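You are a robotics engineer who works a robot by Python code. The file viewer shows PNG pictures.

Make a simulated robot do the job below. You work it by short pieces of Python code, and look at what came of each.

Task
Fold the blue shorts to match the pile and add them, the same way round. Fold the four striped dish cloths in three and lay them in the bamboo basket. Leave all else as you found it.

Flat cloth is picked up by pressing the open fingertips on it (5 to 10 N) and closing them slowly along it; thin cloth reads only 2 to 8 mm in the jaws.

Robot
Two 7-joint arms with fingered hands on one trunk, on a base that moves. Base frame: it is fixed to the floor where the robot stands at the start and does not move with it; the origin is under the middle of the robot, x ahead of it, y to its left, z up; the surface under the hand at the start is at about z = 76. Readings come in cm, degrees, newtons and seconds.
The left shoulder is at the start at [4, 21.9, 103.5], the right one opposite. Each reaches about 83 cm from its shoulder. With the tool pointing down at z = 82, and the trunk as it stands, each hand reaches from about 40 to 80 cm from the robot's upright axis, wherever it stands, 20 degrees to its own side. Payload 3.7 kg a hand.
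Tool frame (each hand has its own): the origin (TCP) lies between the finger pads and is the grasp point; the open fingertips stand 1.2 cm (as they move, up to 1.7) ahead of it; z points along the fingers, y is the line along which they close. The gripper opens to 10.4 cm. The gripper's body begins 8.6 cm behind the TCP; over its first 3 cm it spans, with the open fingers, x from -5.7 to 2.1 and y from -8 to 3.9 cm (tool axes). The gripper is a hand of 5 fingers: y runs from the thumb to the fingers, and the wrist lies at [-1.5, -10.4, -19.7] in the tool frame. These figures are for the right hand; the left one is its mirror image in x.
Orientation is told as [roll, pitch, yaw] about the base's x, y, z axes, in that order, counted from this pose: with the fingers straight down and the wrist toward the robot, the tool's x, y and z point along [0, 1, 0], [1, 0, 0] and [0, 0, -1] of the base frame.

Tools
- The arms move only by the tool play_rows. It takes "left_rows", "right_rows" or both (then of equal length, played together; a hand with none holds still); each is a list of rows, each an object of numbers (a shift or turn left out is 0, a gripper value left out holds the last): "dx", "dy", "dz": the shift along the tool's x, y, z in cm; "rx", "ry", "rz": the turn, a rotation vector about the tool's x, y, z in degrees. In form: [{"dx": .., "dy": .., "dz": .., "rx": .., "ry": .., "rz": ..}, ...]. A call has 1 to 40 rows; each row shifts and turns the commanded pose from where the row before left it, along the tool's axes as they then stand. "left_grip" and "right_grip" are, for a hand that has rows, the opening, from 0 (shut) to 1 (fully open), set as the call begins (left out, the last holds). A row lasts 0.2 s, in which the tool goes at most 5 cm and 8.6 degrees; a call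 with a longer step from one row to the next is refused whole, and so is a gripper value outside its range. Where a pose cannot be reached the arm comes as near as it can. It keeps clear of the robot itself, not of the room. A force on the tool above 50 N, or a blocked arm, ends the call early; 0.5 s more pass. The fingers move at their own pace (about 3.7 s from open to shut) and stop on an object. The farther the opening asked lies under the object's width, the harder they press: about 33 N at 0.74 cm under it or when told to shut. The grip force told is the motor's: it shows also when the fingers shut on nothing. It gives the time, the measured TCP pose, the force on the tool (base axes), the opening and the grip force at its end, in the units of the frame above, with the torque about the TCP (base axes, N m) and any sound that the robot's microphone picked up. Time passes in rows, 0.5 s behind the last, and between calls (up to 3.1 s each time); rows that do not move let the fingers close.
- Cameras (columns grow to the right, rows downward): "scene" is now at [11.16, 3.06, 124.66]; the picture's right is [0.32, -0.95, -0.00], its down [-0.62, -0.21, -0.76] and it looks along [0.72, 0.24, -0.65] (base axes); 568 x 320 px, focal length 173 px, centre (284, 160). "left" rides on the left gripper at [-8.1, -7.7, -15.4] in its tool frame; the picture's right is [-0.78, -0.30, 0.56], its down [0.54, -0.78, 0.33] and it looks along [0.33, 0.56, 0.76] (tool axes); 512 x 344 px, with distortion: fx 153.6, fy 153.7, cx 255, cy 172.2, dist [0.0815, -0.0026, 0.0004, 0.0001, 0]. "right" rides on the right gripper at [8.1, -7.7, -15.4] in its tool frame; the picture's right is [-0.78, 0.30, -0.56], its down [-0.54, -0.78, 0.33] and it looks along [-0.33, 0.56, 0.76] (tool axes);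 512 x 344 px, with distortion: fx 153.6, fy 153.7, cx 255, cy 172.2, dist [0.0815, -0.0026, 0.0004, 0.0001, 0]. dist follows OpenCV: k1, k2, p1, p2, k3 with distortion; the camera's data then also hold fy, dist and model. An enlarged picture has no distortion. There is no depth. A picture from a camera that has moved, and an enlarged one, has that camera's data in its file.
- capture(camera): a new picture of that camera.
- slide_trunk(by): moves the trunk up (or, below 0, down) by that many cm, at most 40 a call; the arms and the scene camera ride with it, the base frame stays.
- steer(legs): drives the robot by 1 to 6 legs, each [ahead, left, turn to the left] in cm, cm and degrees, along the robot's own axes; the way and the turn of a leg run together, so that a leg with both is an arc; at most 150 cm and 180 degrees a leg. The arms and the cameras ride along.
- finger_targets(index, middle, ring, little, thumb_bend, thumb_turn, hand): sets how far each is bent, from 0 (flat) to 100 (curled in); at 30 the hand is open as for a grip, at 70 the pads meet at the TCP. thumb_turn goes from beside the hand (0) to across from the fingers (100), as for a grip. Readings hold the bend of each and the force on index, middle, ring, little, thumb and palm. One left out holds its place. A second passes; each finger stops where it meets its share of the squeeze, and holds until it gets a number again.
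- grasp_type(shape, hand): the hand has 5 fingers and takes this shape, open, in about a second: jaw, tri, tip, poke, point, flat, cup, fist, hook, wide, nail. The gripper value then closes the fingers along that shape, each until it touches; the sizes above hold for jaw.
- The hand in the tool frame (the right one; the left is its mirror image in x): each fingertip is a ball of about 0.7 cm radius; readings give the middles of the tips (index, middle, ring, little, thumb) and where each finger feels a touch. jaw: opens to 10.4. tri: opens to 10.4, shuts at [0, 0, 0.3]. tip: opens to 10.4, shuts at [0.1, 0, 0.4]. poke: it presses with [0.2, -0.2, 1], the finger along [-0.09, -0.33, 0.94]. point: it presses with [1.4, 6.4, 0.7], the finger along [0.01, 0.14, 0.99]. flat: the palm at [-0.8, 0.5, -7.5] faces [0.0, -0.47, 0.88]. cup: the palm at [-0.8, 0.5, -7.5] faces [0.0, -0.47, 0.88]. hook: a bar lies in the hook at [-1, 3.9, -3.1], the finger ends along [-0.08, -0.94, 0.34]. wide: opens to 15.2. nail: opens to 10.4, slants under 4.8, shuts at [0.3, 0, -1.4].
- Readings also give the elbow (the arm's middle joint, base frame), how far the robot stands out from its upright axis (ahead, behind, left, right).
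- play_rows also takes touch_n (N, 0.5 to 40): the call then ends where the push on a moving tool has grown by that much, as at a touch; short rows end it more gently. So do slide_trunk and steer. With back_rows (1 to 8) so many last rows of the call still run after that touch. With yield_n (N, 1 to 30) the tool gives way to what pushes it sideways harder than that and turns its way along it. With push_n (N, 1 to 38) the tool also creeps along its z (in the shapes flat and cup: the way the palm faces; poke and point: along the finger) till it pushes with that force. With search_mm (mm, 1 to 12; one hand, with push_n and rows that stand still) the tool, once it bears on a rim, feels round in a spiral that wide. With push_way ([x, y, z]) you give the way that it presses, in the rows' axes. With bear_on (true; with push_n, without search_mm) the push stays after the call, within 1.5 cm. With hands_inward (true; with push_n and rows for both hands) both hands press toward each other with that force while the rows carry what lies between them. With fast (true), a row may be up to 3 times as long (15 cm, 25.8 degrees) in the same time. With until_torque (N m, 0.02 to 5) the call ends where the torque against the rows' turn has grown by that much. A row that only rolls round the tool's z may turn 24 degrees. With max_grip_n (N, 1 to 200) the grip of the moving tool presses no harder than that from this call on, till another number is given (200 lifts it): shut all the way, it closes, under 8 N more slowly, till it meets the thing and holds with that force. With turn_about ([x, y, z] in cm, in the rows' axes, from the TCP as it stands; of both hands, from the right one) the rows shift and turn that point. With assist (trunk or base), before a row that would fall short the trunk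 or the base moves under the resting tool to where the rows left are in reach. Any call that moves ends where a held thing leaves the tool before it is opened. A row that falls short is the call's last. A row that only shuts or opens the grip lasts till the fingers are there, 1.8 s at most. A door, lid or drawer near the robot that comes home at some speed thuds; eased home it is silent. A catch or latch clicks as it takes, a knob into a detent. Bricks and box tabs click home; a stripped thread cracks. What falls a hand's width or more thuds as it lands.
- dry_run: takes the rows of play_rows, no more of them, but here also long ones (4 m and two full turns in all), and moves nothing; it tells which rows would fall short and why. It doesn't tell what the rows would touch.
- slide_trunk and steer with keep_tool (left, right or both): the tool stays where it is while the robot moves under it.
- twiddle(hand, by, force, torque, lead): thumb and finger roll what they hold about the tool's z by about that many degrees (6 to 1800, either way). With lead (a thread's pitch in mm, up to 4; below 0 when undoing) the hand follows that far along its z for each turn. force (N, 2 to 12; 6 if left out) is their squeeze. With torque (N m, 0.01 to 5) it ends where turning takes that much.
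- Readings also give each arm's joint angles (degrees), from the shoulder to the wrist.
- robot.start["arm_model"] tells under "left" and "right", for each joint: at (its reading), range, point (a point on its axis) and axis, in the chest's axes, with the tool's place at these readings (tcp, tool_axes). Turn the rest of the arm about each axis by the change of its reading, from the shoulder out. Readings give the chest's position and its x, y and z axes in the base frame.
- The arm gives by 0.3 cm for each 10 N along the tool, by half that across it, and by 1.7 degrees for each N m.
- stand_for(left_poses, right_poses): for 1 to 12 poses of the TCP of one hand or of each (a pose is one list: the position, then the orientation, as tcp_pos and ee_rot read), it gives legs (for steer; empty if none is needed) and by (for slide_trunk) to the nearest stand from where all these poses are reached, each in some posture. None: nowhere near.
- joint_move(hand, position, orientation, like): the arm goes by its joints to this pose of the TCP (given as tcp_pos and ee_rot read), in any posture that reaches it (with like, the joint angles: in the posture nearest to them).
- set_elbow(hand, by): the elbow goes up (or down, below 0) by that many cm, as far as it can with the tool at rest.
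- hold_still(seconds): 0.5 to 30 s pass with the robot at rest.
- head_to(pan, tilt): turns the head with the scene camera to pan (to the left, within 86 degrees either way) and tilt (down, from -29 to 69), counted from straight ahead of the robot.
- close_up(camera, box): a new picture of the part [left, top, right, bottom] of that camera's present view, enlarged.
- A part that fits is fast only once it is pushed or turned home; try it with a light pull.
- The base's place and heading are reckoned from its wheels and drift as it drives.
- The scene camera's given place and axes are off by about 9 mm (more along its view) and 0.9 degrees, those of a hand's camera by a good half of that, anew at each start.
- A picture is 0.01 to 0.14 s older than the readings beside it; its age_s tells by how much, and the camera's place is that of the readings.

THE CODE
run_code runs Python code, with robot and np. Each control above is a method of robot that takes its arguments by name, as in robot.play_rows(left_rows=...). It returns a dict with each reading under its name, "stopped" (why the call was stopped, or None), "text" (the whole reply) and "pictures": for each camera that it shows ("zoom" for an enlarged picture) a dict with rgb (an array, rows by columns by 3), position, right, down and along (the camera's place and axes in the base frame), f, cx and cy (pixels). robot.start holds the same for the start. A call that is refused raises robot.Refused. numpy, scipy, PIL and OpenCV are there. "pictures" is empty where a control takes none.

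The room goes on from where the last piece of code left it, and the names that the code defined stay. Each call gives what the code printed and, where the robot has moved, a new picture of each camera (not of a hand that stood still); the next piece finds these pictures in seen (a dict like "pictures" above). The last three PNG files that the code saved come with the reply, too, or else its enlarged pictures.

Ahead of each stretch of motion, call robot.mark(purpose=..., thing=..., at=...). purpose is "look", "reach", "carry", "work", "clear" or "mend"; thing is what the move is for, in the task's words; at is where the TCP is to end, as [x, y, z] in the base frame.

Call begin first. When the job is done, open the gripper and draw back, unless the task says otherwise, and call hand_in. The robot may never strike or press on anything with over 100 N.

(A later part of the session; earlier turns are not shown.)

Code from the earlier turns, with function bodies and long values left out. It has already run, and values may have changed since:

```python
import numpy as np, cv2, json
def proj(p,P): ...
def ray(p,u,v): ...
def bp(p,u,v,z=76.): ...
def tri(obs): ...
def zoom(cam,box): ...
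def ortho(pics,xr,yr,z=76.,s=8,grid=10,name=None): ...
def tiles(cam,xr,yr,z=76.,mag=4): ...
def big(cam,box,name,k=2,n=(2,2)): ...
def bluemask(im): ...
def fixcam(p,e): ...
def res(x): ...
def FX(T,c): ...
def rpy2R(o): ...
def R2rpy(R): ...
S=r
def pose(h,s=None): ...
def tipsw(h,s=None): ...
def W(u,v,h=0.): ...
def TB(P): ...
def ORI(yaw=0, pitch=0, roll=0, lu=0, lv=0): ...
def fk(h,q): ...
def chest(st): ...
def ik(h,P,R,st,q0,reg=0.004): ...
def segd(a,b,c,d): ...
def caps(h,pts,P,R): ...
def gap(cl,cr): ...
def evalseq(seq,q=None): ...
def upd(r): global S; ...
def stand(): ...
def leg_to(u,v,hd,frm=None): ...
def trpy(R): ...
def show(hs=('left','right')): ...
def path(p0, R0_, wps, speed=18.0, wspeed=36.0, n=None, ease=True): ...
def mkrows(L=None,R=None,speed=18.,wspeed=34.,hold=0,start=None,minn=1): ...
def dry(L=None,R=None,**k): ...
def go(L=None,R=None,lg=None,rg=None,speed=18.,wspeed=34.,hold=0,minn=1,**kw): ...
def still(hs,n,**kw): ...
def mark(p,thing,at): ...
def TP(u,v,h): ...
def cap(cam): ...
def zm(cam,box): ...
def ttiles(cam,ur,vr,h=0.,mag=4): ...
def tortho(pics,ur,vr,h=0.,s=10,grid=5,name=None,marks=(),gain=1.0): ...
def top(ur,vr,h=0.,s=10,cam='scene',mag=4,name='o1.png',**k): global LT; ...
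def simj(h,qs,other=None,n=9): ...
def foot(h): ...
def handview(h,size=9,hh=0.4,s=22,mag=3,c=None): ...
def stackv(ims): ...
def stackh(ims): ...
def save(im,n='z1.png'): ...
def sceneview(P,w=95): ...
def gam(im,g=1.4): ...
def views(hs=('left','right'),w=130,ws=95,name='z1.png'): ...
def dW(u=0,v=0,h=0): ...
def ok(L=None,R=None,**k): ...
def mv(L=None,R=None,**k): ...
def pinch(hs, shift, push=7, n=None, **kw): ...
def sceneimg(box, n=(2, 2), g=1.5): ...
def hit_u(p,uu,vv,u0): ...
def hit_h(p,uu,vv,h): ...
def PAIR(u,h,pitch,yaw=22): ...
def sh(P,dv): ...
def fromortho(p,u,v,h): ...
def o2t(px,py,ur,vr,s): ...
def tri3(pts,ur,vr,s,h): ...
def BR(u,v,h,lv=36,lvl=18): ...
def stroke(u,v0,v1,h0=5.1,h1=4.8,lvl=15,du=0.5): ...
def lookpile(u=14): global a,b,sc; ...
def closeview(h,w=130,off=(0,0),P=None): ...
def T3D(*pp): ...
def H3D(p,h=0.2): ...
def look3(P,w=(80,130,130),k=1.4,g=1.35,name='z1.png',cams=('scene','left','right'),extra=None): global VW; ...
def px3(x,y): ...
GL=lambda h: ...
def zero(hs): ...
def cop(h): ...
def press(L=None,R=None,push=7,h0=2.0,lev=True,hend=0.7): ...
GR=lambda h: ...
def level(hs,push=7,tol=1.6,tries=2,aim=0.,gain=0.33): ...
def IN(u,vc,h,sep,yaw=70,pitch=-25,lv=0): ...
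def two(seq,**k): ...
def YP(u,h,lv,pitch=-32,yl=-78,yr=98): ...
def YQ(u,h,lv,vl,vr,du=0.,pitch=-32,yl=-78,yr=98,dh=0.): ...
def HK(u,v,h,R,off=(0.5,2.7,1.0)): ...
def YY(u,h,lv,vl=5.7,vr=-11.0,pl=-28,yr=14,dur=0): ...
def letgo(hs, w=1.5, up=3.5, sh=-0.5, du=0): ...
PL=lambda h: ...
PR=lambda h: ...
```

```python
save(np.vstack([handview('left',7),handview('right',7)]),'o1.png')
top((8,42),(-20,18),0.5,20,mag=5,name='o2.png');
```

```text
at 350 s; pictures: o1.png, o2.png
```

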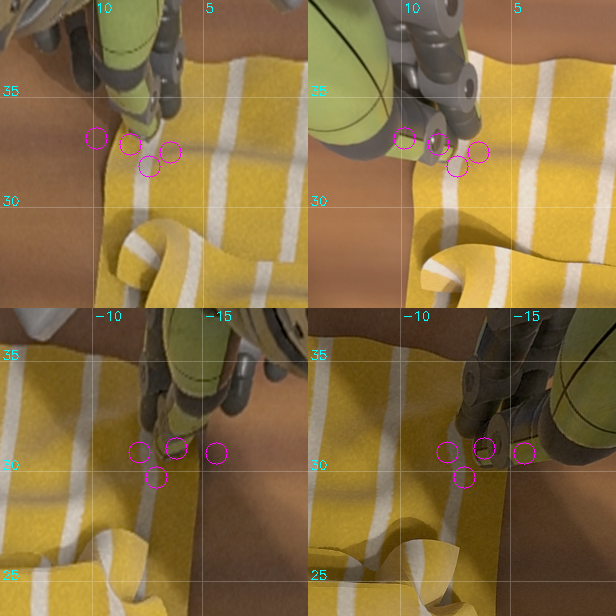

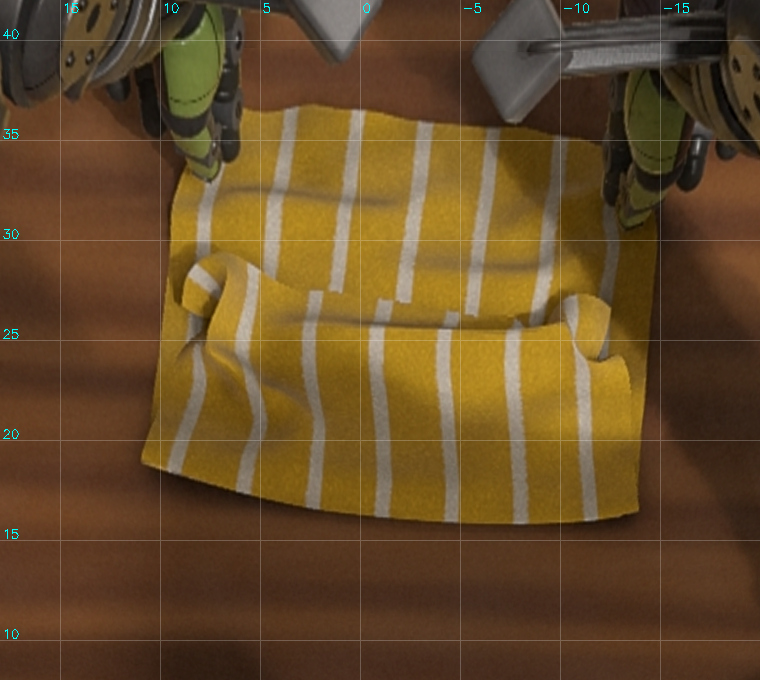

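```python
PL=lambda h:(W(33.4,6.5,h),ORI(-13,0));PR=lambda h:(W(31.3,-12.5,h),ORI(6,-0.5))
mark('mend','yellow dish cloth: pinch the far corners again',PR(1.2)[0])
mv([PL(2.8)],[PR(2.8)],lg=0.36,rg=0.36,speed=2,minn=7,max_grip_n=12)
save(np.vstack([handview('left',7),handview('right',7)]),'o1.png')
press(PL,PR,push=7,h0=2.0)
pinch(('left','right'),0,push=7,max_grip_n=12)
show()
views(w=100,ws=60)
```

```text
cop {'left': [-0.6, 2.5], 'right': [-0.1, -1.1]} h [1.08, 1.44] F [7.1, 8.8] pitch [-0.4, -0.6]
  cop {'left': [-0.1, -0.9], 'right': [-0.6, 1.8]} h [1.07, 1.41] F [6.4, 5.6] pitch [-0.8, -0.7]
  cop {'left': [0.3, 0.3], 'right': [-0.3, -1.6]} h [1.09, 1.44] F [7.8, 8.5] pitch [-1.2, -0.9]
t 360.9 stand (np.float64(-31.1), np.float64(0.3), np.float64(0.2), 114.77)
L uvh [33.42  6.47  1.18] rpy [  0.  -1. -13.] F [-1.6, 0.2, 6.9] w 0.0 g 11.9 ff [0.0, 0.0, 0.1, 0.0, 0.0, 0.1] q [ 50   8 -46  61  24 -61  24] el [-2. 26. 19.]
R uvh [ 31.35 -12.42   1.45] rpy [-0. -1.  6.] F [0.7, 1.0, 7.2] w 0.0 g 12.1 ff [0.0, 0.0, 0.0, 0.1, 0.0, 0.0] q [ 45  19 -45  75  23 -66  32] el [ -4. -30.  18.]
at 361 s; pictures: scene, right, left, o1.png, z1.png
```

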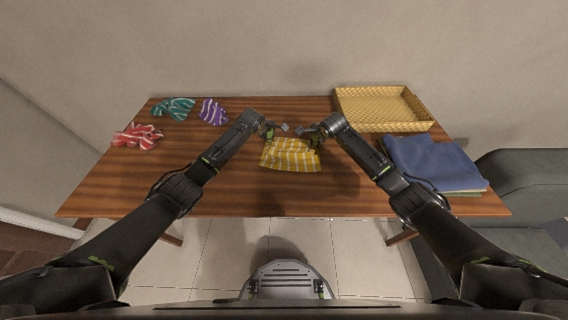

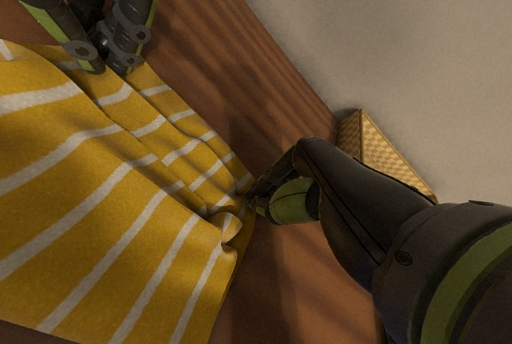

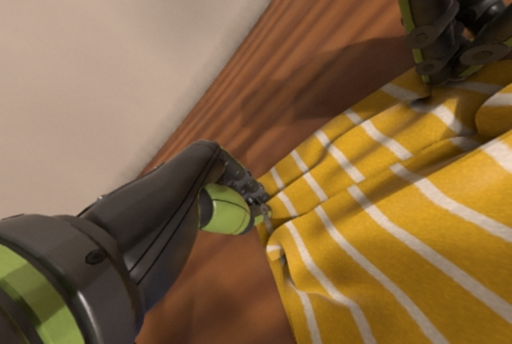

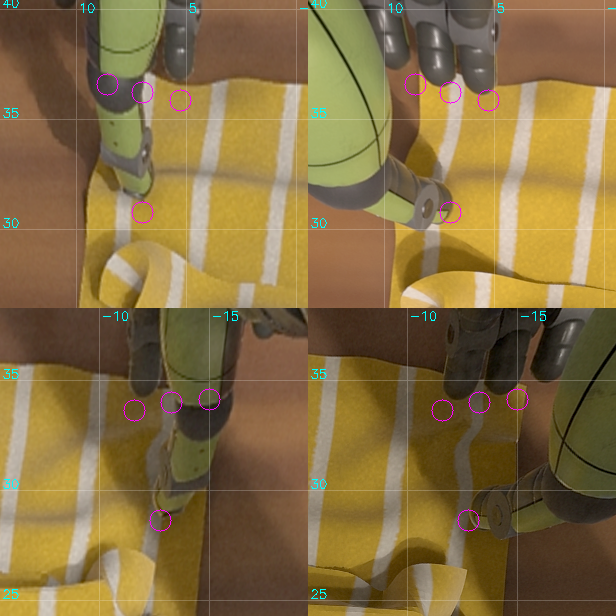

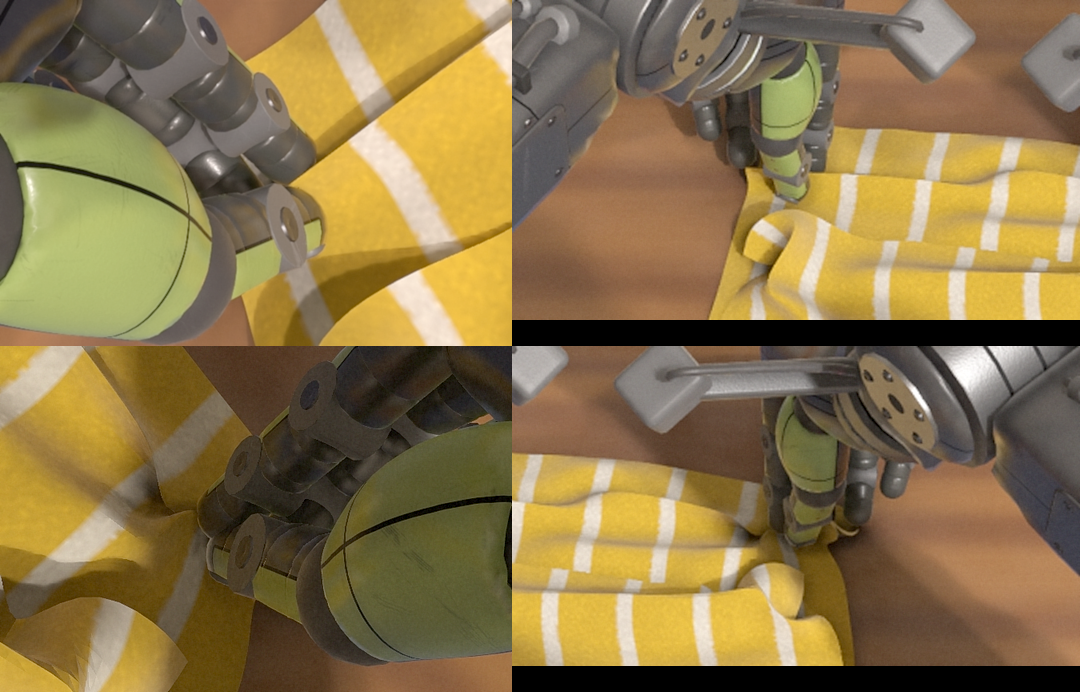

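```python
mark('work','yellow dish cloth: fold the far third',W(20,-11.5,3))
L=[(W(31.5,6.7,4.2),ORI(-13,-8)),(W(28,7.0,6.6),ORI(-13,-22)),(W(25,7.3,6.0),ORI(-13,-34))]
R=[(W(29.4,-12.5,4.4),ORI(5,-8)),(W(26,-12.2,6.8),ORI(4,-22)),(W(23,-11.9,6.2),ORI(4,-34))]
mv(L,R,speed=7,hold=1)
show()
top((8,42),(-20,18),0.5,20,mag=5,name='o2.png')
views(w=170,ws=80)
```

```text
t 363.3 stand (np.float64(-31.1), np.float64(0.3), np.float64(0.2), 114.78)
L uvh [25.01  7.3   5.64] rpy [  0. -34. -13.] F [-0.2, 0.5, -0.1] w 0.0 g 11.7 ff [0.0, 0.0, 0.1, 0.1, 0.0, 0.1] q [ 21  22 -42 104 -14 -46  46] el [-15.  33.  11.]
R uvh [ 22.98 -11.92   5.73] rpy [ -0. -34.   4.] F [1.9, -0.2, -0.6] w 0.0 g 11.9 ff [0.0, 0.1, 0.1, 0.0, 0.1, 0.0] q [ 18  29 -43 111 -21 -54  58] el [-17. -36.  12.]
at 365 s; pictures: scene, right, left, o2.png, z1.png
```

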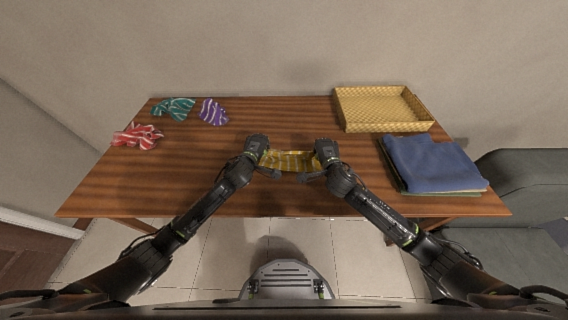

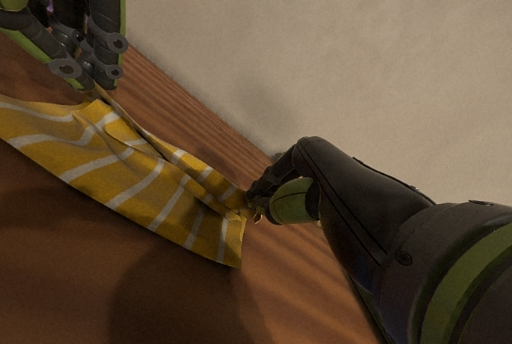

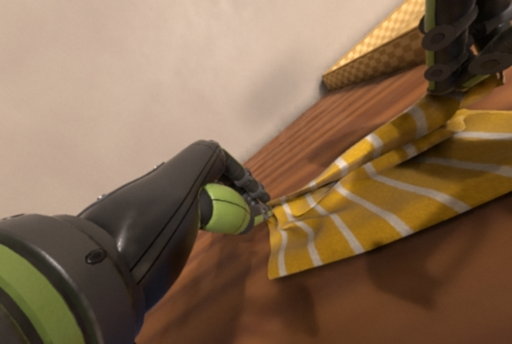

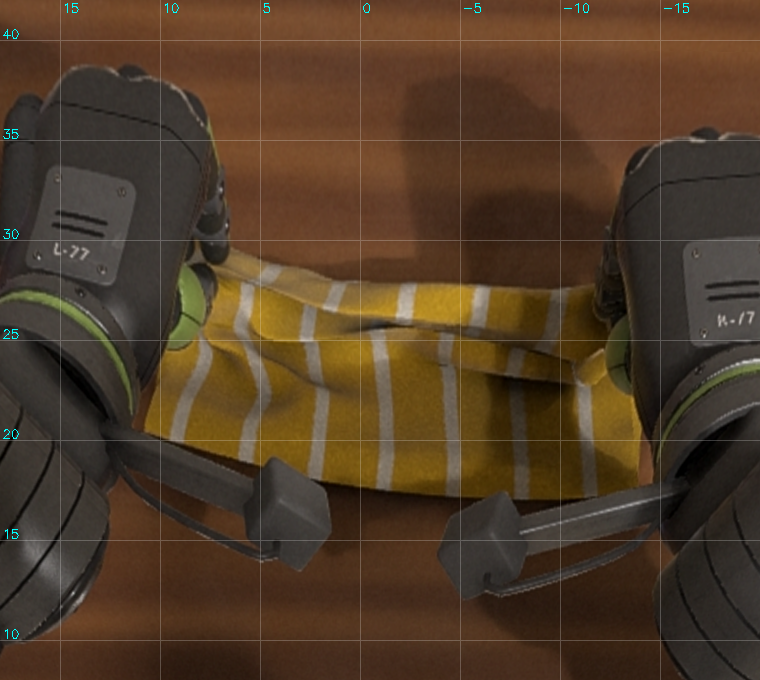

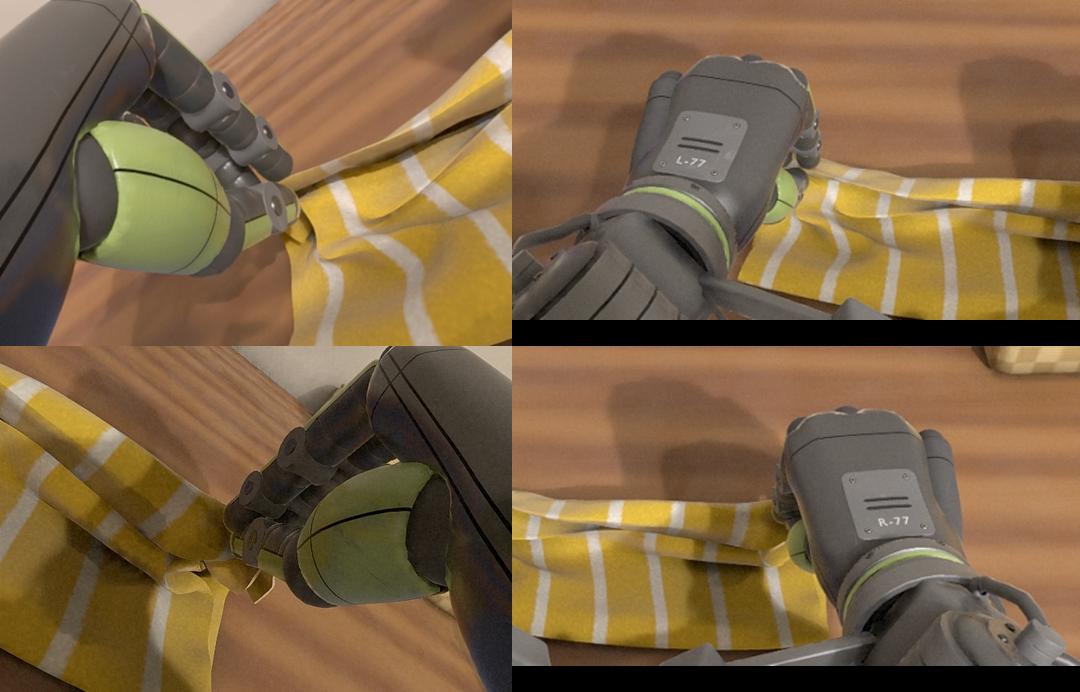

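```python
def PP(u,h,pitch,vc=-2.5,sep=19.2,yaw=10,dl=0.,dhl=0.): return (W(u+dl,vc+sep/2,h+dhl),ORI(-yaw,0,0,lv=pitch)),(W(u,vc-sep/2,h),ORI(yaw,0,0,lv=pitch))
print('lay away')
evalseq([(stand(),)+PP(*a) for a in [(20,20,-35),(12,33,-40),(9,31,-35),(9,31,-15),(13,28,-25),(19,25,-22),(28,17,-15),(36,8.5,-8),(40,2.5,0)]])
for cz in (114.7,106,100):
    print('basket',cz)
    st=(-21,-44,0,cz)
    evalseq([(st,)+PP(*a,vc=-46.7,sep=20) for a in [(49,21,-35),(55,17,-45),(61.5,10.5,-50),(57,6.5,-42),(53,3,-32)]])
```

```text
lay away
(np.float64(-31.1), np.float64(0.3), np.float64(0.2), 114.78)  l e=0.0/0 q=[ 30  18 -41 126 -11 -79  35] el=[-11  31  13] r e=0.0/0 q=[ 32  34 -41 130  -2 -75  43] el=[-12 -38  16] gap -0.5
(np.float64(-31.1), np.float64(0.3), np.float64(0.2), 114.78)  l e=1.3/1 q=[  41    1  -36  141  -15 -108   18] el=[-5 22 16] r e=3.4/3 q=[  53   26  -38  141   10 -105   39] el=[ -3 -34  22] gap -0.5
(np.float64(-31.1), np.float64(0.3), np.float64(0.2), 114.78)  l e=2.7/3 q=[  35  -11  -34  141  -25 -112    5] el=[-8 15 14] r e=4.8/5 q=[  62   30  -46  141   20 -111   50] el=[ -2 -36  26] gap -0.5
(np.float64(-31.1), np.float64(0.3), np.float64(0.2), 114.78)  l e=4.2/7 q=[  28  -20  -23  139  -24 -112   -6] el=[-12  11  13] r e=0.1/0 q=[  80   43  -55  141   54 -106   69] el=[ -3 -42  35] gap -0.5
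(np.float64(-31.1), np.float64(0.3), np.float64(0.2), 114.78)  l e=0.0/0 q=[  31  -13  -24  137  -18 -110    1] el=[-10  14  13] r e=0.3/0 q=[ 76  47 -66 141  33 -94  69] el=[ -5 -43  34] gap -0.5
(np.float64(-31.1), np.float64(0.3), np.float64(0.2), 114.78)  l e=0.0/0 q=[  33   -7  -22  125   -9 -101    7] el=[-8 18 13] r e=0.0/0 q=[ 74  46 -69 128  31 -83  65] el=[ -4 -43  33] gap -0.5
(np.float64(-31.1), np.float64(0.3), np.float64(0.2), 114.78)  l e=0.0/0 q=[ 37  -3 -20  99  -1 -85  11] el=[-7 20 14] r e=0.0/0 q=[ 70  39 -73 103  33 -67  56] el=[ -3 -40  30] gap -0.5
(np.float64(-31.1), np.float64(0.3), np.float64(0.2), 114.78)  l e=0.0/0 q=[ 47  -3 -21  66   4 -67  11] el=[-3 20 18] r e=0.0/0 q=[ 68  26 -74  70  40 -53  42] el=[  0 -34  28] gap -0.5
(np.float64(-31.1), np.float64(0.3), np.float64(0.2), 114.78)  l e=0.0/0 q=[ 65  -8 -21  21  11 -48   6] el=[ 2 17 27] r e=0.0/0 q=[ 69   9 -69  32  54 -45  16] el=[  3 -24  28] gap -0.5
basket 114.7
(-21, -44, 0, 114.7)  l e=0.0/0 q=[ 52  12 -40  83   1 -55  33] el=[  8 -17  20] r e=0.0/0 q=[ 53  23 -44  85   8 -53  35] el=[  8 -77  22] gap 0.3
(-21, -44, 0, 114.7)  l e=0.0/0 q=[ 51   6 -38  62 -18 -31  43] el=[  8 -20  20] r e=0.0/0 q=[ 50  14 -40  65 -11 -29  42] el=[  8 -73  20] gap 0.3
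(-21, -44, 0, 114.7)  l e=1.4/0 q=[ 68  -6 -81   9 -74 -19 143] el=[ 12 -28  27] r e=0.7/0 q=[ 68  -1 -90  10 -77 -19 156] el=[ 12 -64  27] gap 0.3
(-21, -44, 0, 114.7)  l e=0.0/0 q=[ 64   4 -85  32 -34 -24 107] el=[ 12 -22  25] r e=0.0/0 q=[ 68  12 -98  38 -31 -25 118] el=[ 12 -71  27] gap 0.3
(-21, -44, 0, 114.7)  l e=0.0/0 q=[ 66  11 -92  46  -7 -30  90] el=[ 12 -18  25] r e=0.0/0 q=[  71   17 -105   51   -8  -27  103] el=[ 12 -74  28] gap 0.3
basket 106
(-21, -44, 0, 106)  l e=0.0/0 q=[ 60  11 -38  84   7 -65  28] el=[ 11 -17  16] r e=0.0/0 q=[ 60  20 -37  87  14 -62  27] el=[ 10 -75  16] gap 0.3
(-21, -44, 0, 106)  l e=0.0/0 q=[ 58   8 -39  68  -6 -41  34] el=[ 10 -19  14] r e=0.0/0 q=[ 57  15 -37  72   1 -39  31] el=[ 10 -73  14] gap 0.3
(-21, -44, 0, 106)  l e=0.0/0 q=[ 63  -4 -29  31 -46 -12  63] el=[ 12 -25  17] r e=0.0/0 q=[ 60   1 -23  37 -21 -10  34] el=[ 11 -66  15] gap 0.3
(-21, -44, 0, 106)  l e=0.0/0 q=[ 56   5 -42  51 -15 -28  46] el=[ 10 -21  13] r e=0.0/0 q=[ 52   8 -31  55  -6 -25  28] el=[  9 -69  11] gap 0.3
(-21, -44, 0, 106)  l e=0.0/0 q=[ 53   9 -45  61  -1 -39  38] el=[  9 -19  12] r e=0.0/0 q=[ 48  11 -34  64   4 -38  24] el=[  7 -71  10] gap 0.3
basket 100
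(-21, -44, 0, 100)  l e=0.0/0 q=[ 67  10 -36  82  11 -70  25] el=[ 13 -18  13] r e=0.0/0 q=[ 68  19 -37  85  19 -68  25] el=[ 12 -75  14] gap 0.3
(-21, -44, 0, 100)  l e=0.0/0 q=[ 64   8 -38  70   0 -47  30] el=[ 12 -19  11] r e=0.0/0 q=[ 63  16 -38  73   7 -45  28] el=[ 11 -73  11] gap 0.3
(-21, -44, 0, 100)  l e=0.0/0 q=[ 66  -1 -34  39 -20 -20  42] el=[ 12 -24  12] r e=0.0/0 q=[ 64   6 -34  44  -8 -19  33] el=[ 12 -68  11] gap 0.3
(-21, -44, 0, 100)  l e=0.0/0 q=[ 59   5 -39  57  -6 -35  35] el=[ 11 -20   9] r e=0.0/0 q=[ 57  12 -37  61   2 -33  29] el=[ 10 -71   8] gap 0.3
(-21, -44, 0, 100)  l e=0.0/0 q=[ 56   9 -41  66   3 -47  31] el=[ 10 -19   7] r e=0.0/0 q=[ 54  15 -39  70  10 -45  27] el=[  9 -73   7] gap 0.3
at 365 s; pictures: none, as the robot has not moved
```

```python
for a,k in [((12,31,-20),dict(yaw=35)),((12,31,0),dict(yaw=35)),((12,31,0),dict(yaw=20)),((10,31,0),dict(yaw=45)),((14,30,-10),dict(yaw=25)),((16,30,-20),dict(yaw=10))]:
    print(a,k);evalseq([(stand(),)+PP(20,20,-25,yaw=k['yaw']),(stand(),)+PP(*a,**k)])
for cz in (114.7,108):
  for u,p in [(42,0),(44,0),(44,-10),(46,-10),(46,-20)]:
    print(cz,u,p);evalseq([((-31.1,0.3,0.2,cz),)+PP(36,8,-10),((-31.1,0.3,0.2,cz),)+PP(u,2,p)])
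```

```text
(12, 31, -20) {'yaw': 35}
(np.float64(-31.1), np.float64(0.3), np.float64(0.2), 114.78)  l e=0.0/0 q=[ 45  30 -45 122  25 -76  21] el=[-6 37 20] r e=0.0/0 q=[ 45  43 -44 124  33 -68  22] el=[ -9 -42  23] gap 8.4
(np.float64(-31.1), np.float64(0.3), np.float64(0.2), 114.78)  l e=0.0/0 q=[ 68  32 -46 133  48 -98  37] el=[-1 38 29] r e=0.0/0 q=[ 66  46 -41 136  56 -90  33] el=[ -5 -43  30] gap 8.4
(12, 31, 0) {'yaw': 35}
(np.float64(-31.1), np.float64(0.3), np.float64(0.2), 114.78)  l e=0.0/0 q=[ 45  30 -45 122  25 -76  21] el=[-6 37 20] r e=0.0/0 q=[ 45  43 -44 124  33 -68  22] el=[ -9 -42  23] gap 8.4
(np.float64(-31.1), np.float64(0.3), np.float64(0.2), 114.78)  l e=0.0/0 q=[ 76  31 -47 118  69 -99  38] el=[ 0 37 33] r e=0.0/0 q=[ 75  42 -45 120  75 -96  33] el=[ -3 -42  33] gap 8.4
(12, 31, 0) {'yaw': 20}
(np.float64(-31.1), np.float64(0.3), np.float64(0.2), 114.78)  l e=0.0/0 q=[ 40  23 -42 123  11 -84  31] el=[-7 33 17] r e=0.0/0 q=[ 41  37 -42 126  20 -78  35] el=[ -9 -40  20] gap 2.8
(np.float64(-31.1), np.float64(0.3), np.float64(0.2), 114.78)  l e=0.0/0 q=[  79   29  -51  120   63 -106   55] el=[ 1 36 34] r e=0.0/0 q=[  77   40  -48  123   68 -102   49] el=[ -2 -41  34] gap 2.8
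(10, 31, 0) {'yaw': 45}
(np.float64(-31.1), np.float64(0.3), np.float64(0.2), 114.78)  l e=0.0/0 q=[ 48  33 -46 120  35 -71  12] el=[-6 38 21] r e=0.0/0 q=[ 47  45 -44 122  43 -64   9] el=[ -9 -43  24] gap 12.2
(np.float64(-31.1), np.float64(0.3), np.float64(0.2), 114.78)  l e=0.0/0 q=[ 76  34 -47 120  75 -96  31] el=[-1 39 33] r e=0.0/0 q=[ 74  45 -44 122  82 -92  24] el=[ -4 -43  34] gap 12.2
(14, 30, -10) {'yaw': 25}
(np.float64(-31.1), np.float64(0.3), np.float64(0.2), 114.78)  l e=0.0/0 q=[ 42  26 -43 123  15 -82  28] el=[-7 35 18] r e=0.0/0 q=[ 42  40 -42 126  24 -74  31] el=[ -9 -41  21] gap 4.6
(np.float64(-31.1), np.float64(0.3), np.float64(0.2), 114.78)  l e=0.0/0 q=[  70   29  -47  124   50 -102   44] el=[ 0 36 30] r e=0.0/0 q=[ 69  41 -43 127  57 -97  40] el=[ -3 -41  31] gap 4.6
(16, 30, -20) {'yaw': 10}
(np.float64(-31.1), np.float64(0.3), np.float64(0.2), 114.78)  l e=0.0/0 q=[ 37  17 -40 123   1 -90  35] el=[-8 30 15] r e=0.0/0 q=[ 38  32 -40 127  11 -84  41] el=[ -9 -37  18] gap -0.5
(np.float64(-31.1), np.float64(0.3), np.float64(0.2), 114.78)  l e=0.0/0 q=[  63   22  -46  128   26 -110   50] el=[ 0 33 26] r e=0.0/0 q=[  63   35  -43  132   34 -103   50] el=[ -3 -39  28] gap -0.5
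114.7 42 0
(-31.1, 0.3, 0.2, 114.7)  l e=0.0/0 q=[ 50   7 -39  67  14 -63  25] el=[-2 25 19] r e=0.0/0 q=[ 50  16 -40  71  22 -61  23] el=[ -3 -29  20] gap -0.5
(-31.1, 0.3, 0.2, 114.7)  l e=1.3/1 q=[ 70  -9 -30   8  23 -40   5] el=[ 3 16 30] r e=0.5/1 q=[ 70  -3 -33   9  32 -41  -2] el=[  3 -19  29] gap -0.5
114.7 44 0
(-31.1, 0.3, 0.2, 114.7)  l e=0.0/0 q=[ 50   7 -39  67  14 -63  25] el=[-2 25 19] r e=0.0/0 q=[ 50  16 -40  71  22 -61  23] el=[ -3 -29  20] gap -0.5
(-31.1, 0.3, 0.2, 114.7)  l e=2.8/3 q=[ 71  -9 -28   8  21 -38   5] el=[ 3 16 30] r e=2.0/2 q=[ 71  -4 -30   8  29 -39  -3] el=[  3 -19  30] gap -0.5
114.7 44 -10
(-31.1, 0.3, 0.2, 114.7)  l e=0.0/0 q=[ 50   7 -39  67  14 -63  25] el=[-2 25 19] r e=0.0/0 q=[ 50  16 -40  71  22 -61  23] el=[ -3 -29  20] gap -0.5
(-31.1, 0.3, 0.2, 114.7)  l e=0.8/1 q=[ 69  -9 -36   8  23 -29   9] el=[ 2 16 29] r e=0.1/0 q=[ 67  -2 -36  13  31 -31   1] el=[  3 -19  28] gap -0.5
114.7 46 -10
(-31.1, 0.3, 0.2, 114.7)  l e=0.0/0 q=[ 50   7 -39  67  14 -63  25] el=[-2 25 19] r e=0.0/0 q=[ 50  16 -40  71  22 -61  23] el=[ -3 -29  20] gap -0.5
(-31.1, 0.3, 0.2, 114.7)  l e=2.5/2 q=[ 69  -8 -40   8  27 -27   9] el=[ 2 16 29] r e=1.7/1 q=[ 69  -3 -39   8  36 -28  -1] el=[  3 -19  29] gap -0.5
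114.7 46 -20
(-31.1, 0.3, 0.2, 114.7)  l e=0.0/0 q=[ 50   7 -39  67  14 -63  25] el=[-2 25 19] r e=0.0/0 q=[ 50  16 -40  71  22 -61  23] el=[ -3 -29  20] gap -0.5
(-31.1, 0.3, 0.2, 114.7)  l e=0.9/0 q=[ 66  -8 -41   8  15 -17  20] el=[ 2 16 27] r e=0.1/0 q=[ 65  -2 -40  12  28 -18   6] el=[  2 -19  26] gap -0.5
108 42 0
(-31.1, 0.3, 0.2, 108)  l e=0.0/0 q=[ 55   7 -37  72  17 -72  23] el=[ 0 25 15] r e=0.0/0 q=[ 55  16 -37  76  24 -71  21] el=[ -1 -29  15] gap -0.5
(-31.1, 0.3, 0.2, 108)  l e=0.2/0 q=[ 76  -8 -32  11  26 -49   6] el=[ 3 17 26] r e=0.0/0 q=[ 70   1 -35  26  31 -55   4] el=[  3 -21  22] gap -0.5
108 44 0
(-31.1, 0.3, 0.2, 108)  l e=0.0/0 q=[ 55   7 -37  72  17 -72  23] el=[ 0 25 15] r e=0.0/0 q=[ 55  16 -37  76  24 -71  21] el=[ -1 -29  15] gap -0.5
(-31.1, 0.3, 0.2, 108)  l e=1.6/2 q=[ 77  -9 -27   8  22 -46   4] el=[ 3 16 26] r e=0.9/1 q=[ 77  -4 -28   8  29 -47  -3] el=[  4 -19  26] gap -0.5
108 44 -10
(-31.1, 0.3, 0.2, 108)  l e=0.0/0 q=[ 55   7 -37  72  17 -72  23] el=[ 0 25 15] r e=0.0/0 q=[ 55  16 -37  76  24 -71  21] el=[ -1 -29  15] gap -0.5
(-31.1, 0.3, 0.2, 108)  l e=0.0/0 q=[ 69  -4 -37  25  22 -44  13] el=[ 3 19 22] r e=0.0/0 q=[ 65   4 -38  34  27 -47   9] el=[  2 -23  20] gap -0.5
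108 46 -10
(-31.1, 0.3, 0.2, 108)  l e=0.0/0 q=[ 55   7 -37  72  17 -72  23] el=[ 0 25 15] r e=0.0/0 q=[ 55  16 -37  76  24 -71  21] el=[ -1 -29  15] gap -0.5
(-31.1, 0.3, 0.2, 108)  l e=1.0/1 q=[ 75  -9 -41   8  30 -35   7] el=[ 3 16 25] r e=0.3/0 q=[ 74  -3 -34  10  31 -36  -1] el=[  4 -19  25] gap -0.5
108 46 -20
(-31.1, 0.3, 0.2, 108)  l e=0.0/0 q=[ 55   7 -37  72  17 -72  23] el=[ 0 25 15] r e=0.0/0 q=[ 55  16 -37  76  24 -71  21] el=[ -1 -29  15] gap -0.5
(-31.1, 0.3, 0.2, 108)  l e=0.0/0 q=[ 65  -3 -40  28  15 -33  20] el=[ 2 19 20] r e=0.0/0 q=[ 62   5 -40  36  21 -36  14] el=[  2 -23  18] gap -0.5
at 365 s; pictures: none, as the robot has not moved
```

```python
seq=[PP(24,14,-24,yaw=16,sep=19.0,dl=1),PP(18,25,-12,yaw=30,sep=18.8,vc=-2),PP(10,33,0,yaw=42,sep=18.6,vc=-1.5)]
evalseq([(stand(),)+s for s in seq])
mark('mend','yellow dish cloth: hang it out again',seq[-1][1][0])
two(seq,speed=15,hold=4)
show()
q=sceneimg((150,90,420,300));save(gam(q['rgb']),'z1.png')
```

```text
(np.float64(-31.1), np.float64(0.3), np.float64(0.2), 114.78)  l e=0.0/0 q=[ 37  20 -43 109   5 -72  32] el=[-8 32 15] r e=0.0/0 q=[ 37  34 -44 115  12 -68  37] el=[-10 -38  18] gap 1.3
(np.float64(-31.1), np.float64(0.3), np.float64(0.2), 114.78)  l e=0.0/0 q=[ 56  26 -40 119  40 -95  27] el=[-2 35 24] r e=0.0/0 q=[ 57  37 -41 121  48 -89  27] el=[ -4 -40  26] gap 6.1
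(np.float64(-31.1), np.float64(0.3), np.float64(0.2), 114.78)  l e=0.0/0 q=[  77   33  -44  119   76 -100   33] el=[ 0 38 34] r e=0.0/0 q=[ 77  40 -43 121  80 -97  30] el=[ -2 -41  34] gap 10.5
t 368.4 stand (np.float64(-31.1), np.float64(0.3), np.float64(0.2), 114.8)
L uvh [ 9.97  7.95 32.96] rpy [ -0.  -0. -42.] F [-0.2, 0.0, -0.1] w 0.0 g 12.8 ff [0.0, 0.0, 0.0, 0.0, 0.0, 0.0] q [  76   32  -42  121   75 -102   34] el [ 0. 38. 33.]
R uvh [ 10.01 -10.91  33.02] rpy [-0. -0. 42.] F [0.1, 0.4, -0.6] w 0.0 g 11.7 ff [0.0, 0.1, 0.0, 0.1, 0.1, 0.1] q [ 76  40 -40 122  80 -99  31] el [ -2. -41.  34.]
at 369 s; pictures: scene, right, left, z1.png
```

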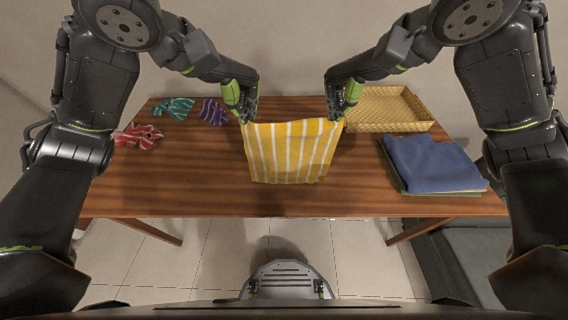

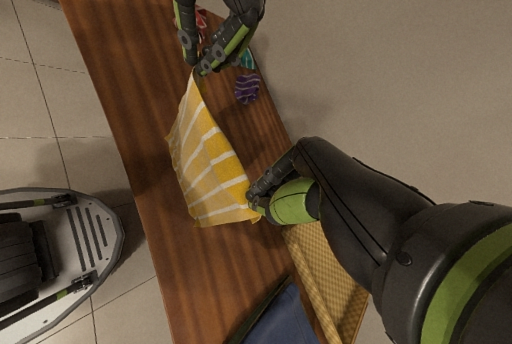

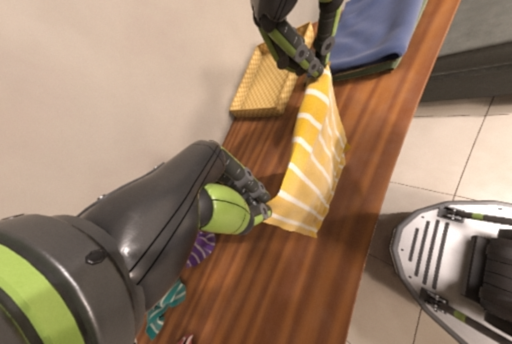

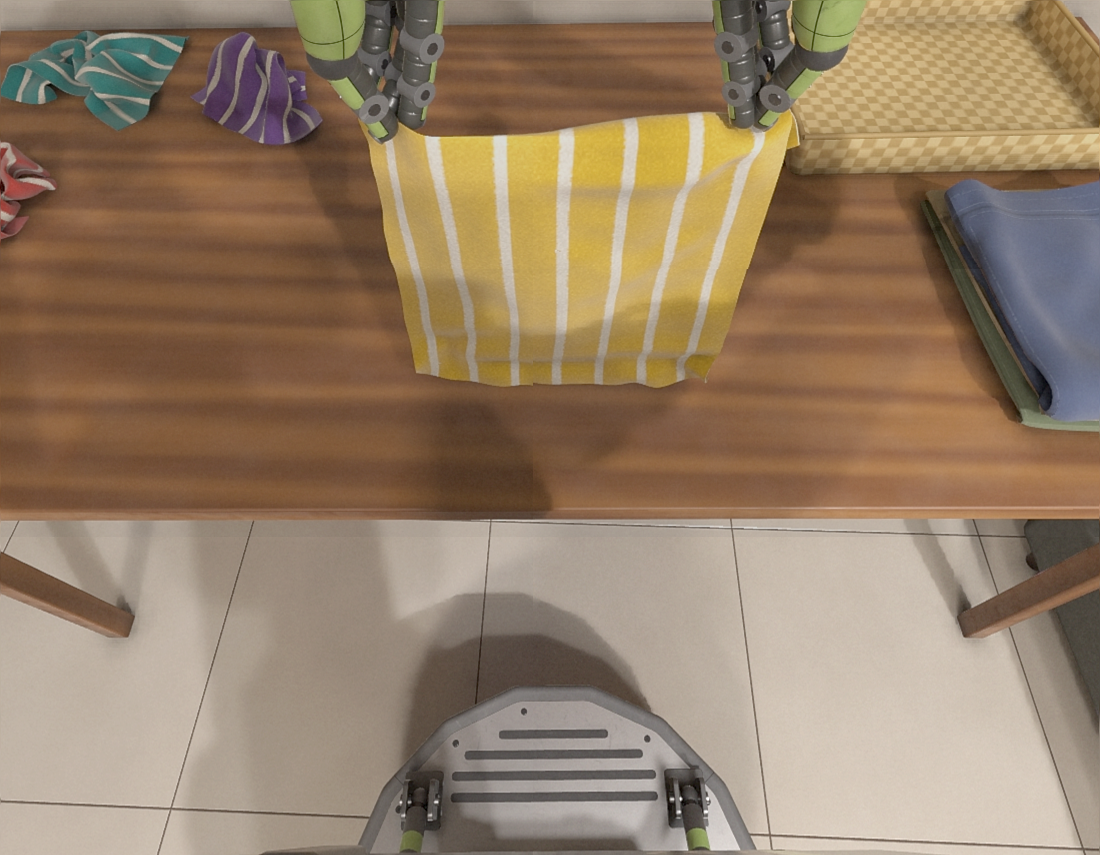

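```python
look3(W(10,-1.5,5),w=(110,130,130))
```

```text
at 370 s; pictures: z1.png
```

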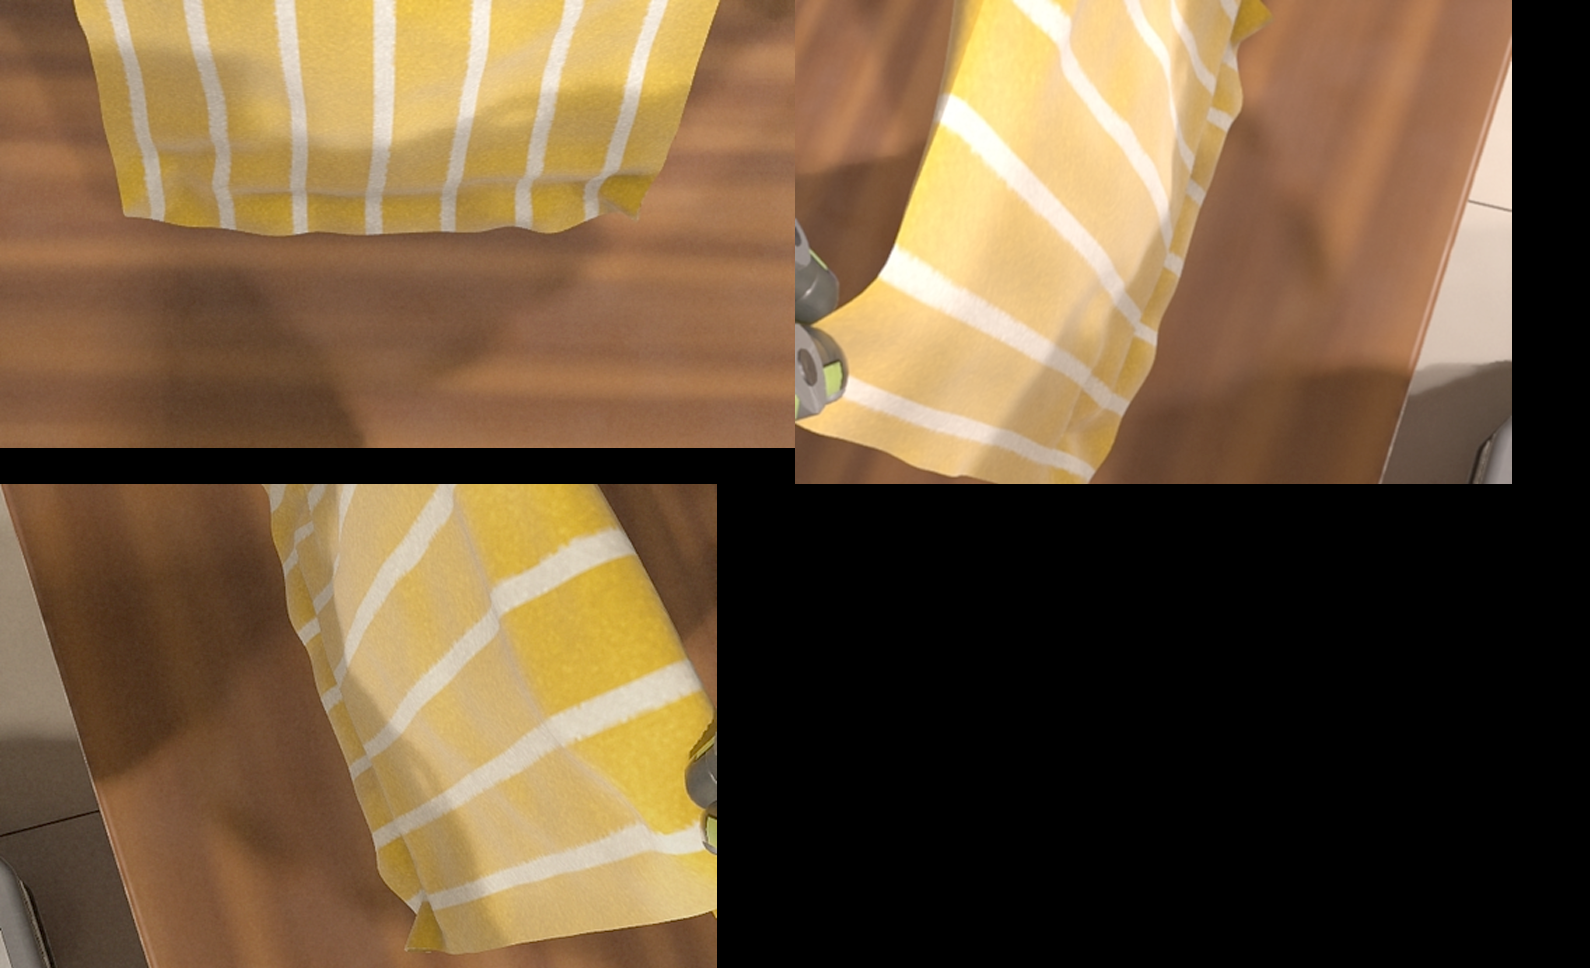

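```python
T3D((374,234),(1180,264),(326,702));T3D((158,220),(1092,470));T3D((522,228),(1230,120),(376,838));T3D((638,218),(405,950));
```

```text
[ 9.12 -0.4   5.82] [0.12 0.15 0.23]
[9.48 9.66 6.44] [0.05 0.05]
[ 8.91 -7.27  6.76] [0.19 0.2  0.28]
[  8.49 -12.24   7.99] [0.01 0.01]
at 370 s; pictures: none, as the robot has not moved
```

```python
k=dict(vc=-1.5)
seq=[PP(10.6,27.6,0,yaw=41,sep=18.6,**k),PP(14.2,24.4,-3,yaw=35,sep=18.7,**k),PP(21,19.8,-6,yaw=26,sep=18.9,**k),PP(30,12.3,-6,yaw=16,sep=19.0,**k),PP(36.8,5.5,-5,yaw=11,sep=19.0,**k),PP(39.3,2.1,-4,yaw=10,sep=19.0,**k)]
mark('work','yellow dish cloth: lay it flat',seq[-1][1][0])
two(seq,speed=13,hold=1)
top((2,46),(-20,18),0.4,20,mag=5,name='o1.png')
mark('clear','yellow dish cloth',pose('right')[0]+[0,0,3.5])
letgo(('left','right'),w=1.6,sh=0)
show()
top((2,46),(-20,18),0.4,20,mag=5,name='o2.png');views(w=150,ws=80)
```

```text
t 377.3 stand (np.float64(-31.1), np.float64(0.3), np.float64(0.2), 114.77)
L uvh [39.37  7.97  5.65] rpy [  1.  -4. -10.] F [-0.2, 0.3, 0.1] w 1.71 g 0.1 ff [0.1, 0.0, 0.0, 0.1, 0.0, 0.0] q [ 64   8 -59  48  35 -53  28] el [ 2. 25. 26.]
R uvh [ 39.15 -10.93   5.43] rpy [-1. -4. 10.] F [0.2, 0.1, -0.7] w 1.62 g 0.1 ff [0.1, 0.0, 0.0, 0.0, 0.0, 0.0] q [ 62  14 -56  53  36 -54  24] el [  1. -27.  25.]
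at 377 s; pictures: scene, right, left, o1.png, o2.png, z1.png
```

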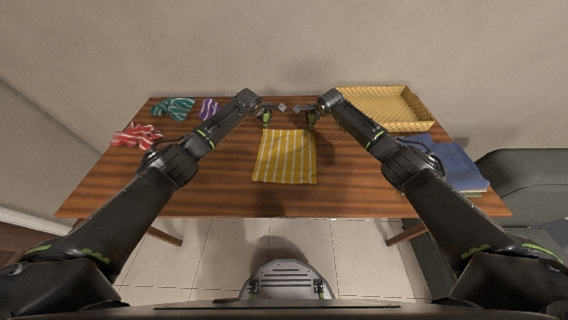

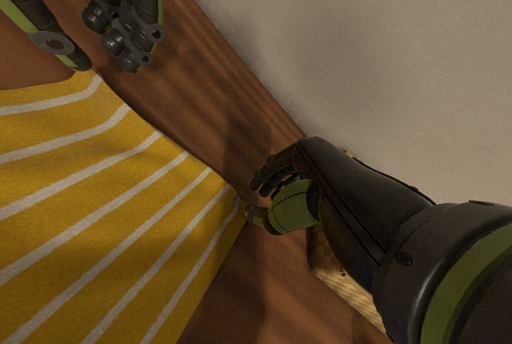

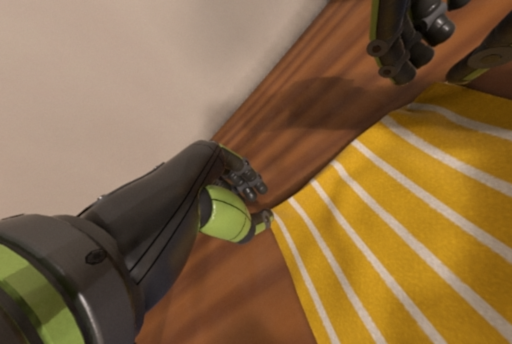

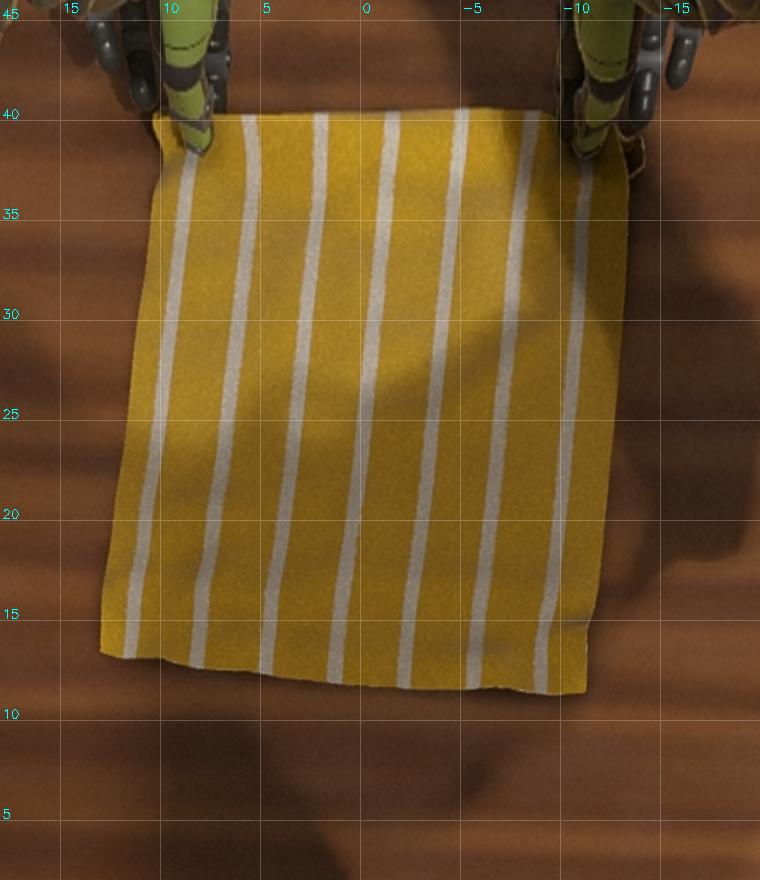

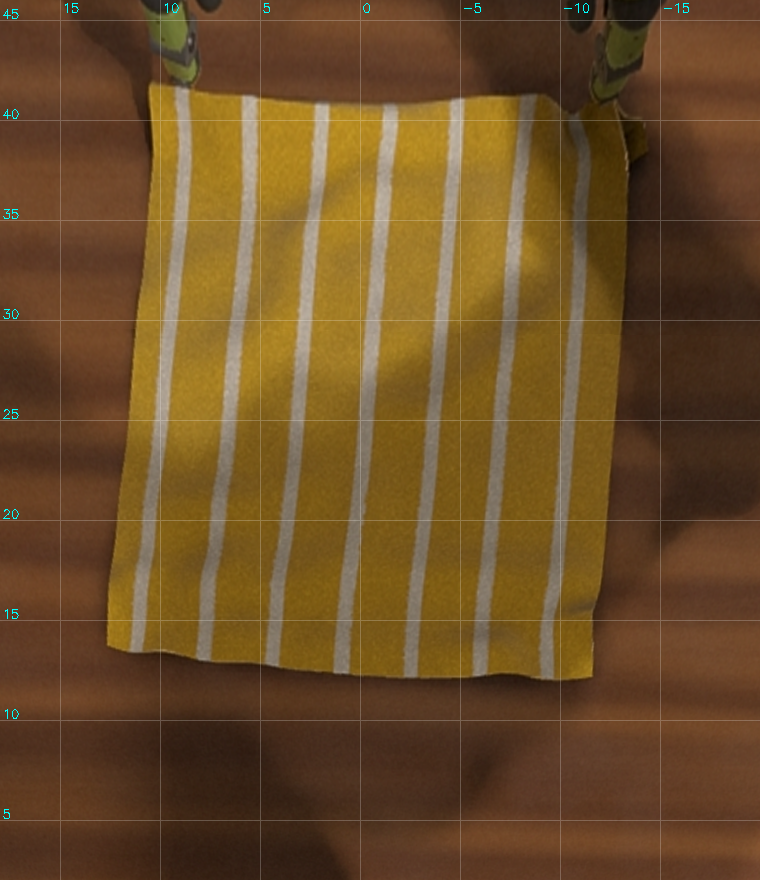

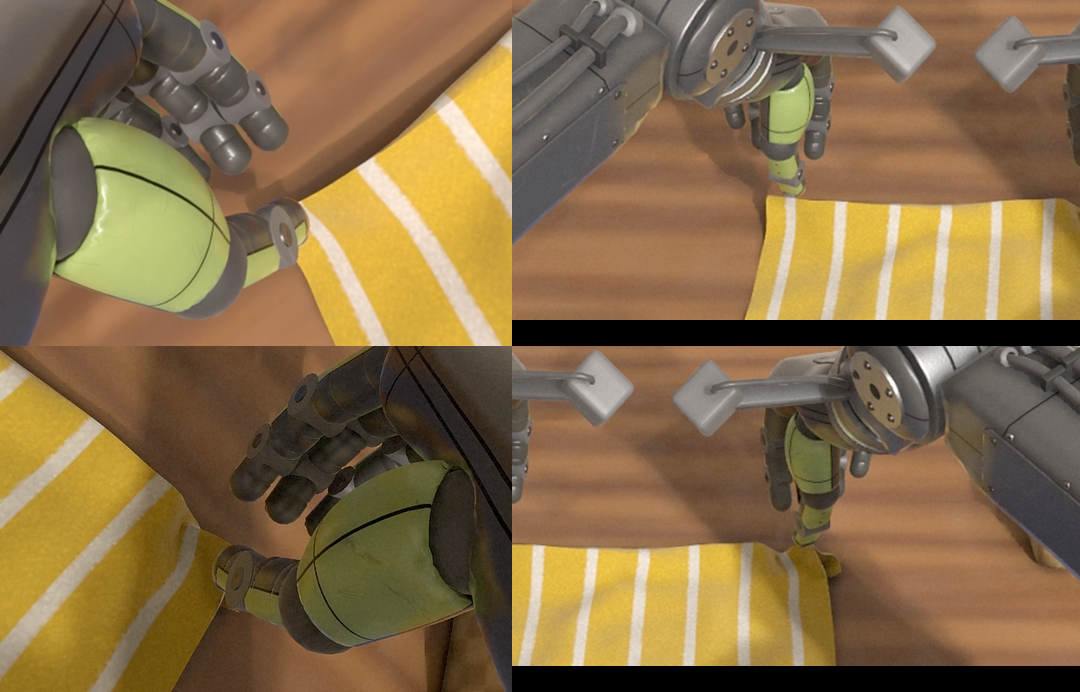

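```python
PL=lambda h:(W(23.5,9.9,h),ORI(-12,-0.6));PR=lambda h:(W(22.1,-10.3,h),ORI(4,-0.7))
mark('reach','yellow dish cloth: third line',PR(1.2)[0])
mv([(W(31,9,6),ORI(-11,-2)),PL(3.0)],[(W(30,-10.6,6),ORI(6,-2)),PR(3.0)],lg=0.36,rg=0.36,speed=14)
save(np.vstack([handview('left',7),handview('right',7)]),'o1.png')
press(PL,PR,push=7,h0=2.0,lev=False);level(('left','right'),7,tol=1.9,tries=1,gain=0.2)
pinch(('left','right'),0,push=7,max_grip_n=12)
show()
views(w=130,ws=70)
top((2,46),(-20,18),0.4,20,mag=5,name='o2.png');
```

```text
cop {'left': [0.7, -1.3], 'right': [-0.2, -2.0]} h [1.06, 1.31] F [7.1, 7.0] pitch [-0.6, -0.9]
  cop {'left': [0.2, -2.1], 'right': [-0.7, -0.6]} h [1.11, 1.35] F [7.6, 7.0] pitch [-0.6, -0.4]
t 387.2 stand (np.float64(-31.1), np.float64(0.3), np.float64(0.2), 114.87)
L uvh [23.57  9.75  1.12] rpy [  0.  -1. -12.] F [-0.3, -0.4, 7.5] w 0.0 g 12.0 ff [0.0, 0.0, 0.0, 0.0, 0.0, 0.1] q [ 47  28 -62  93  27 -67  46] el [-5. 36. 20.]
R uvh [ 22.14 -10.23   1.35] rpy [ 0. -0.  4.] F [0.8, 1.4, 6.2] w 0.0 g 12.0 ff [0.0, 0.0, 0.0, 0.1, 0.0, 0.1] q [ 42  29 -58  98  21 -75  53] el [ -7. -35.  18.]
at 387 s; pictures: scene, right, left, o1.png, z1.png, o2.png
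```

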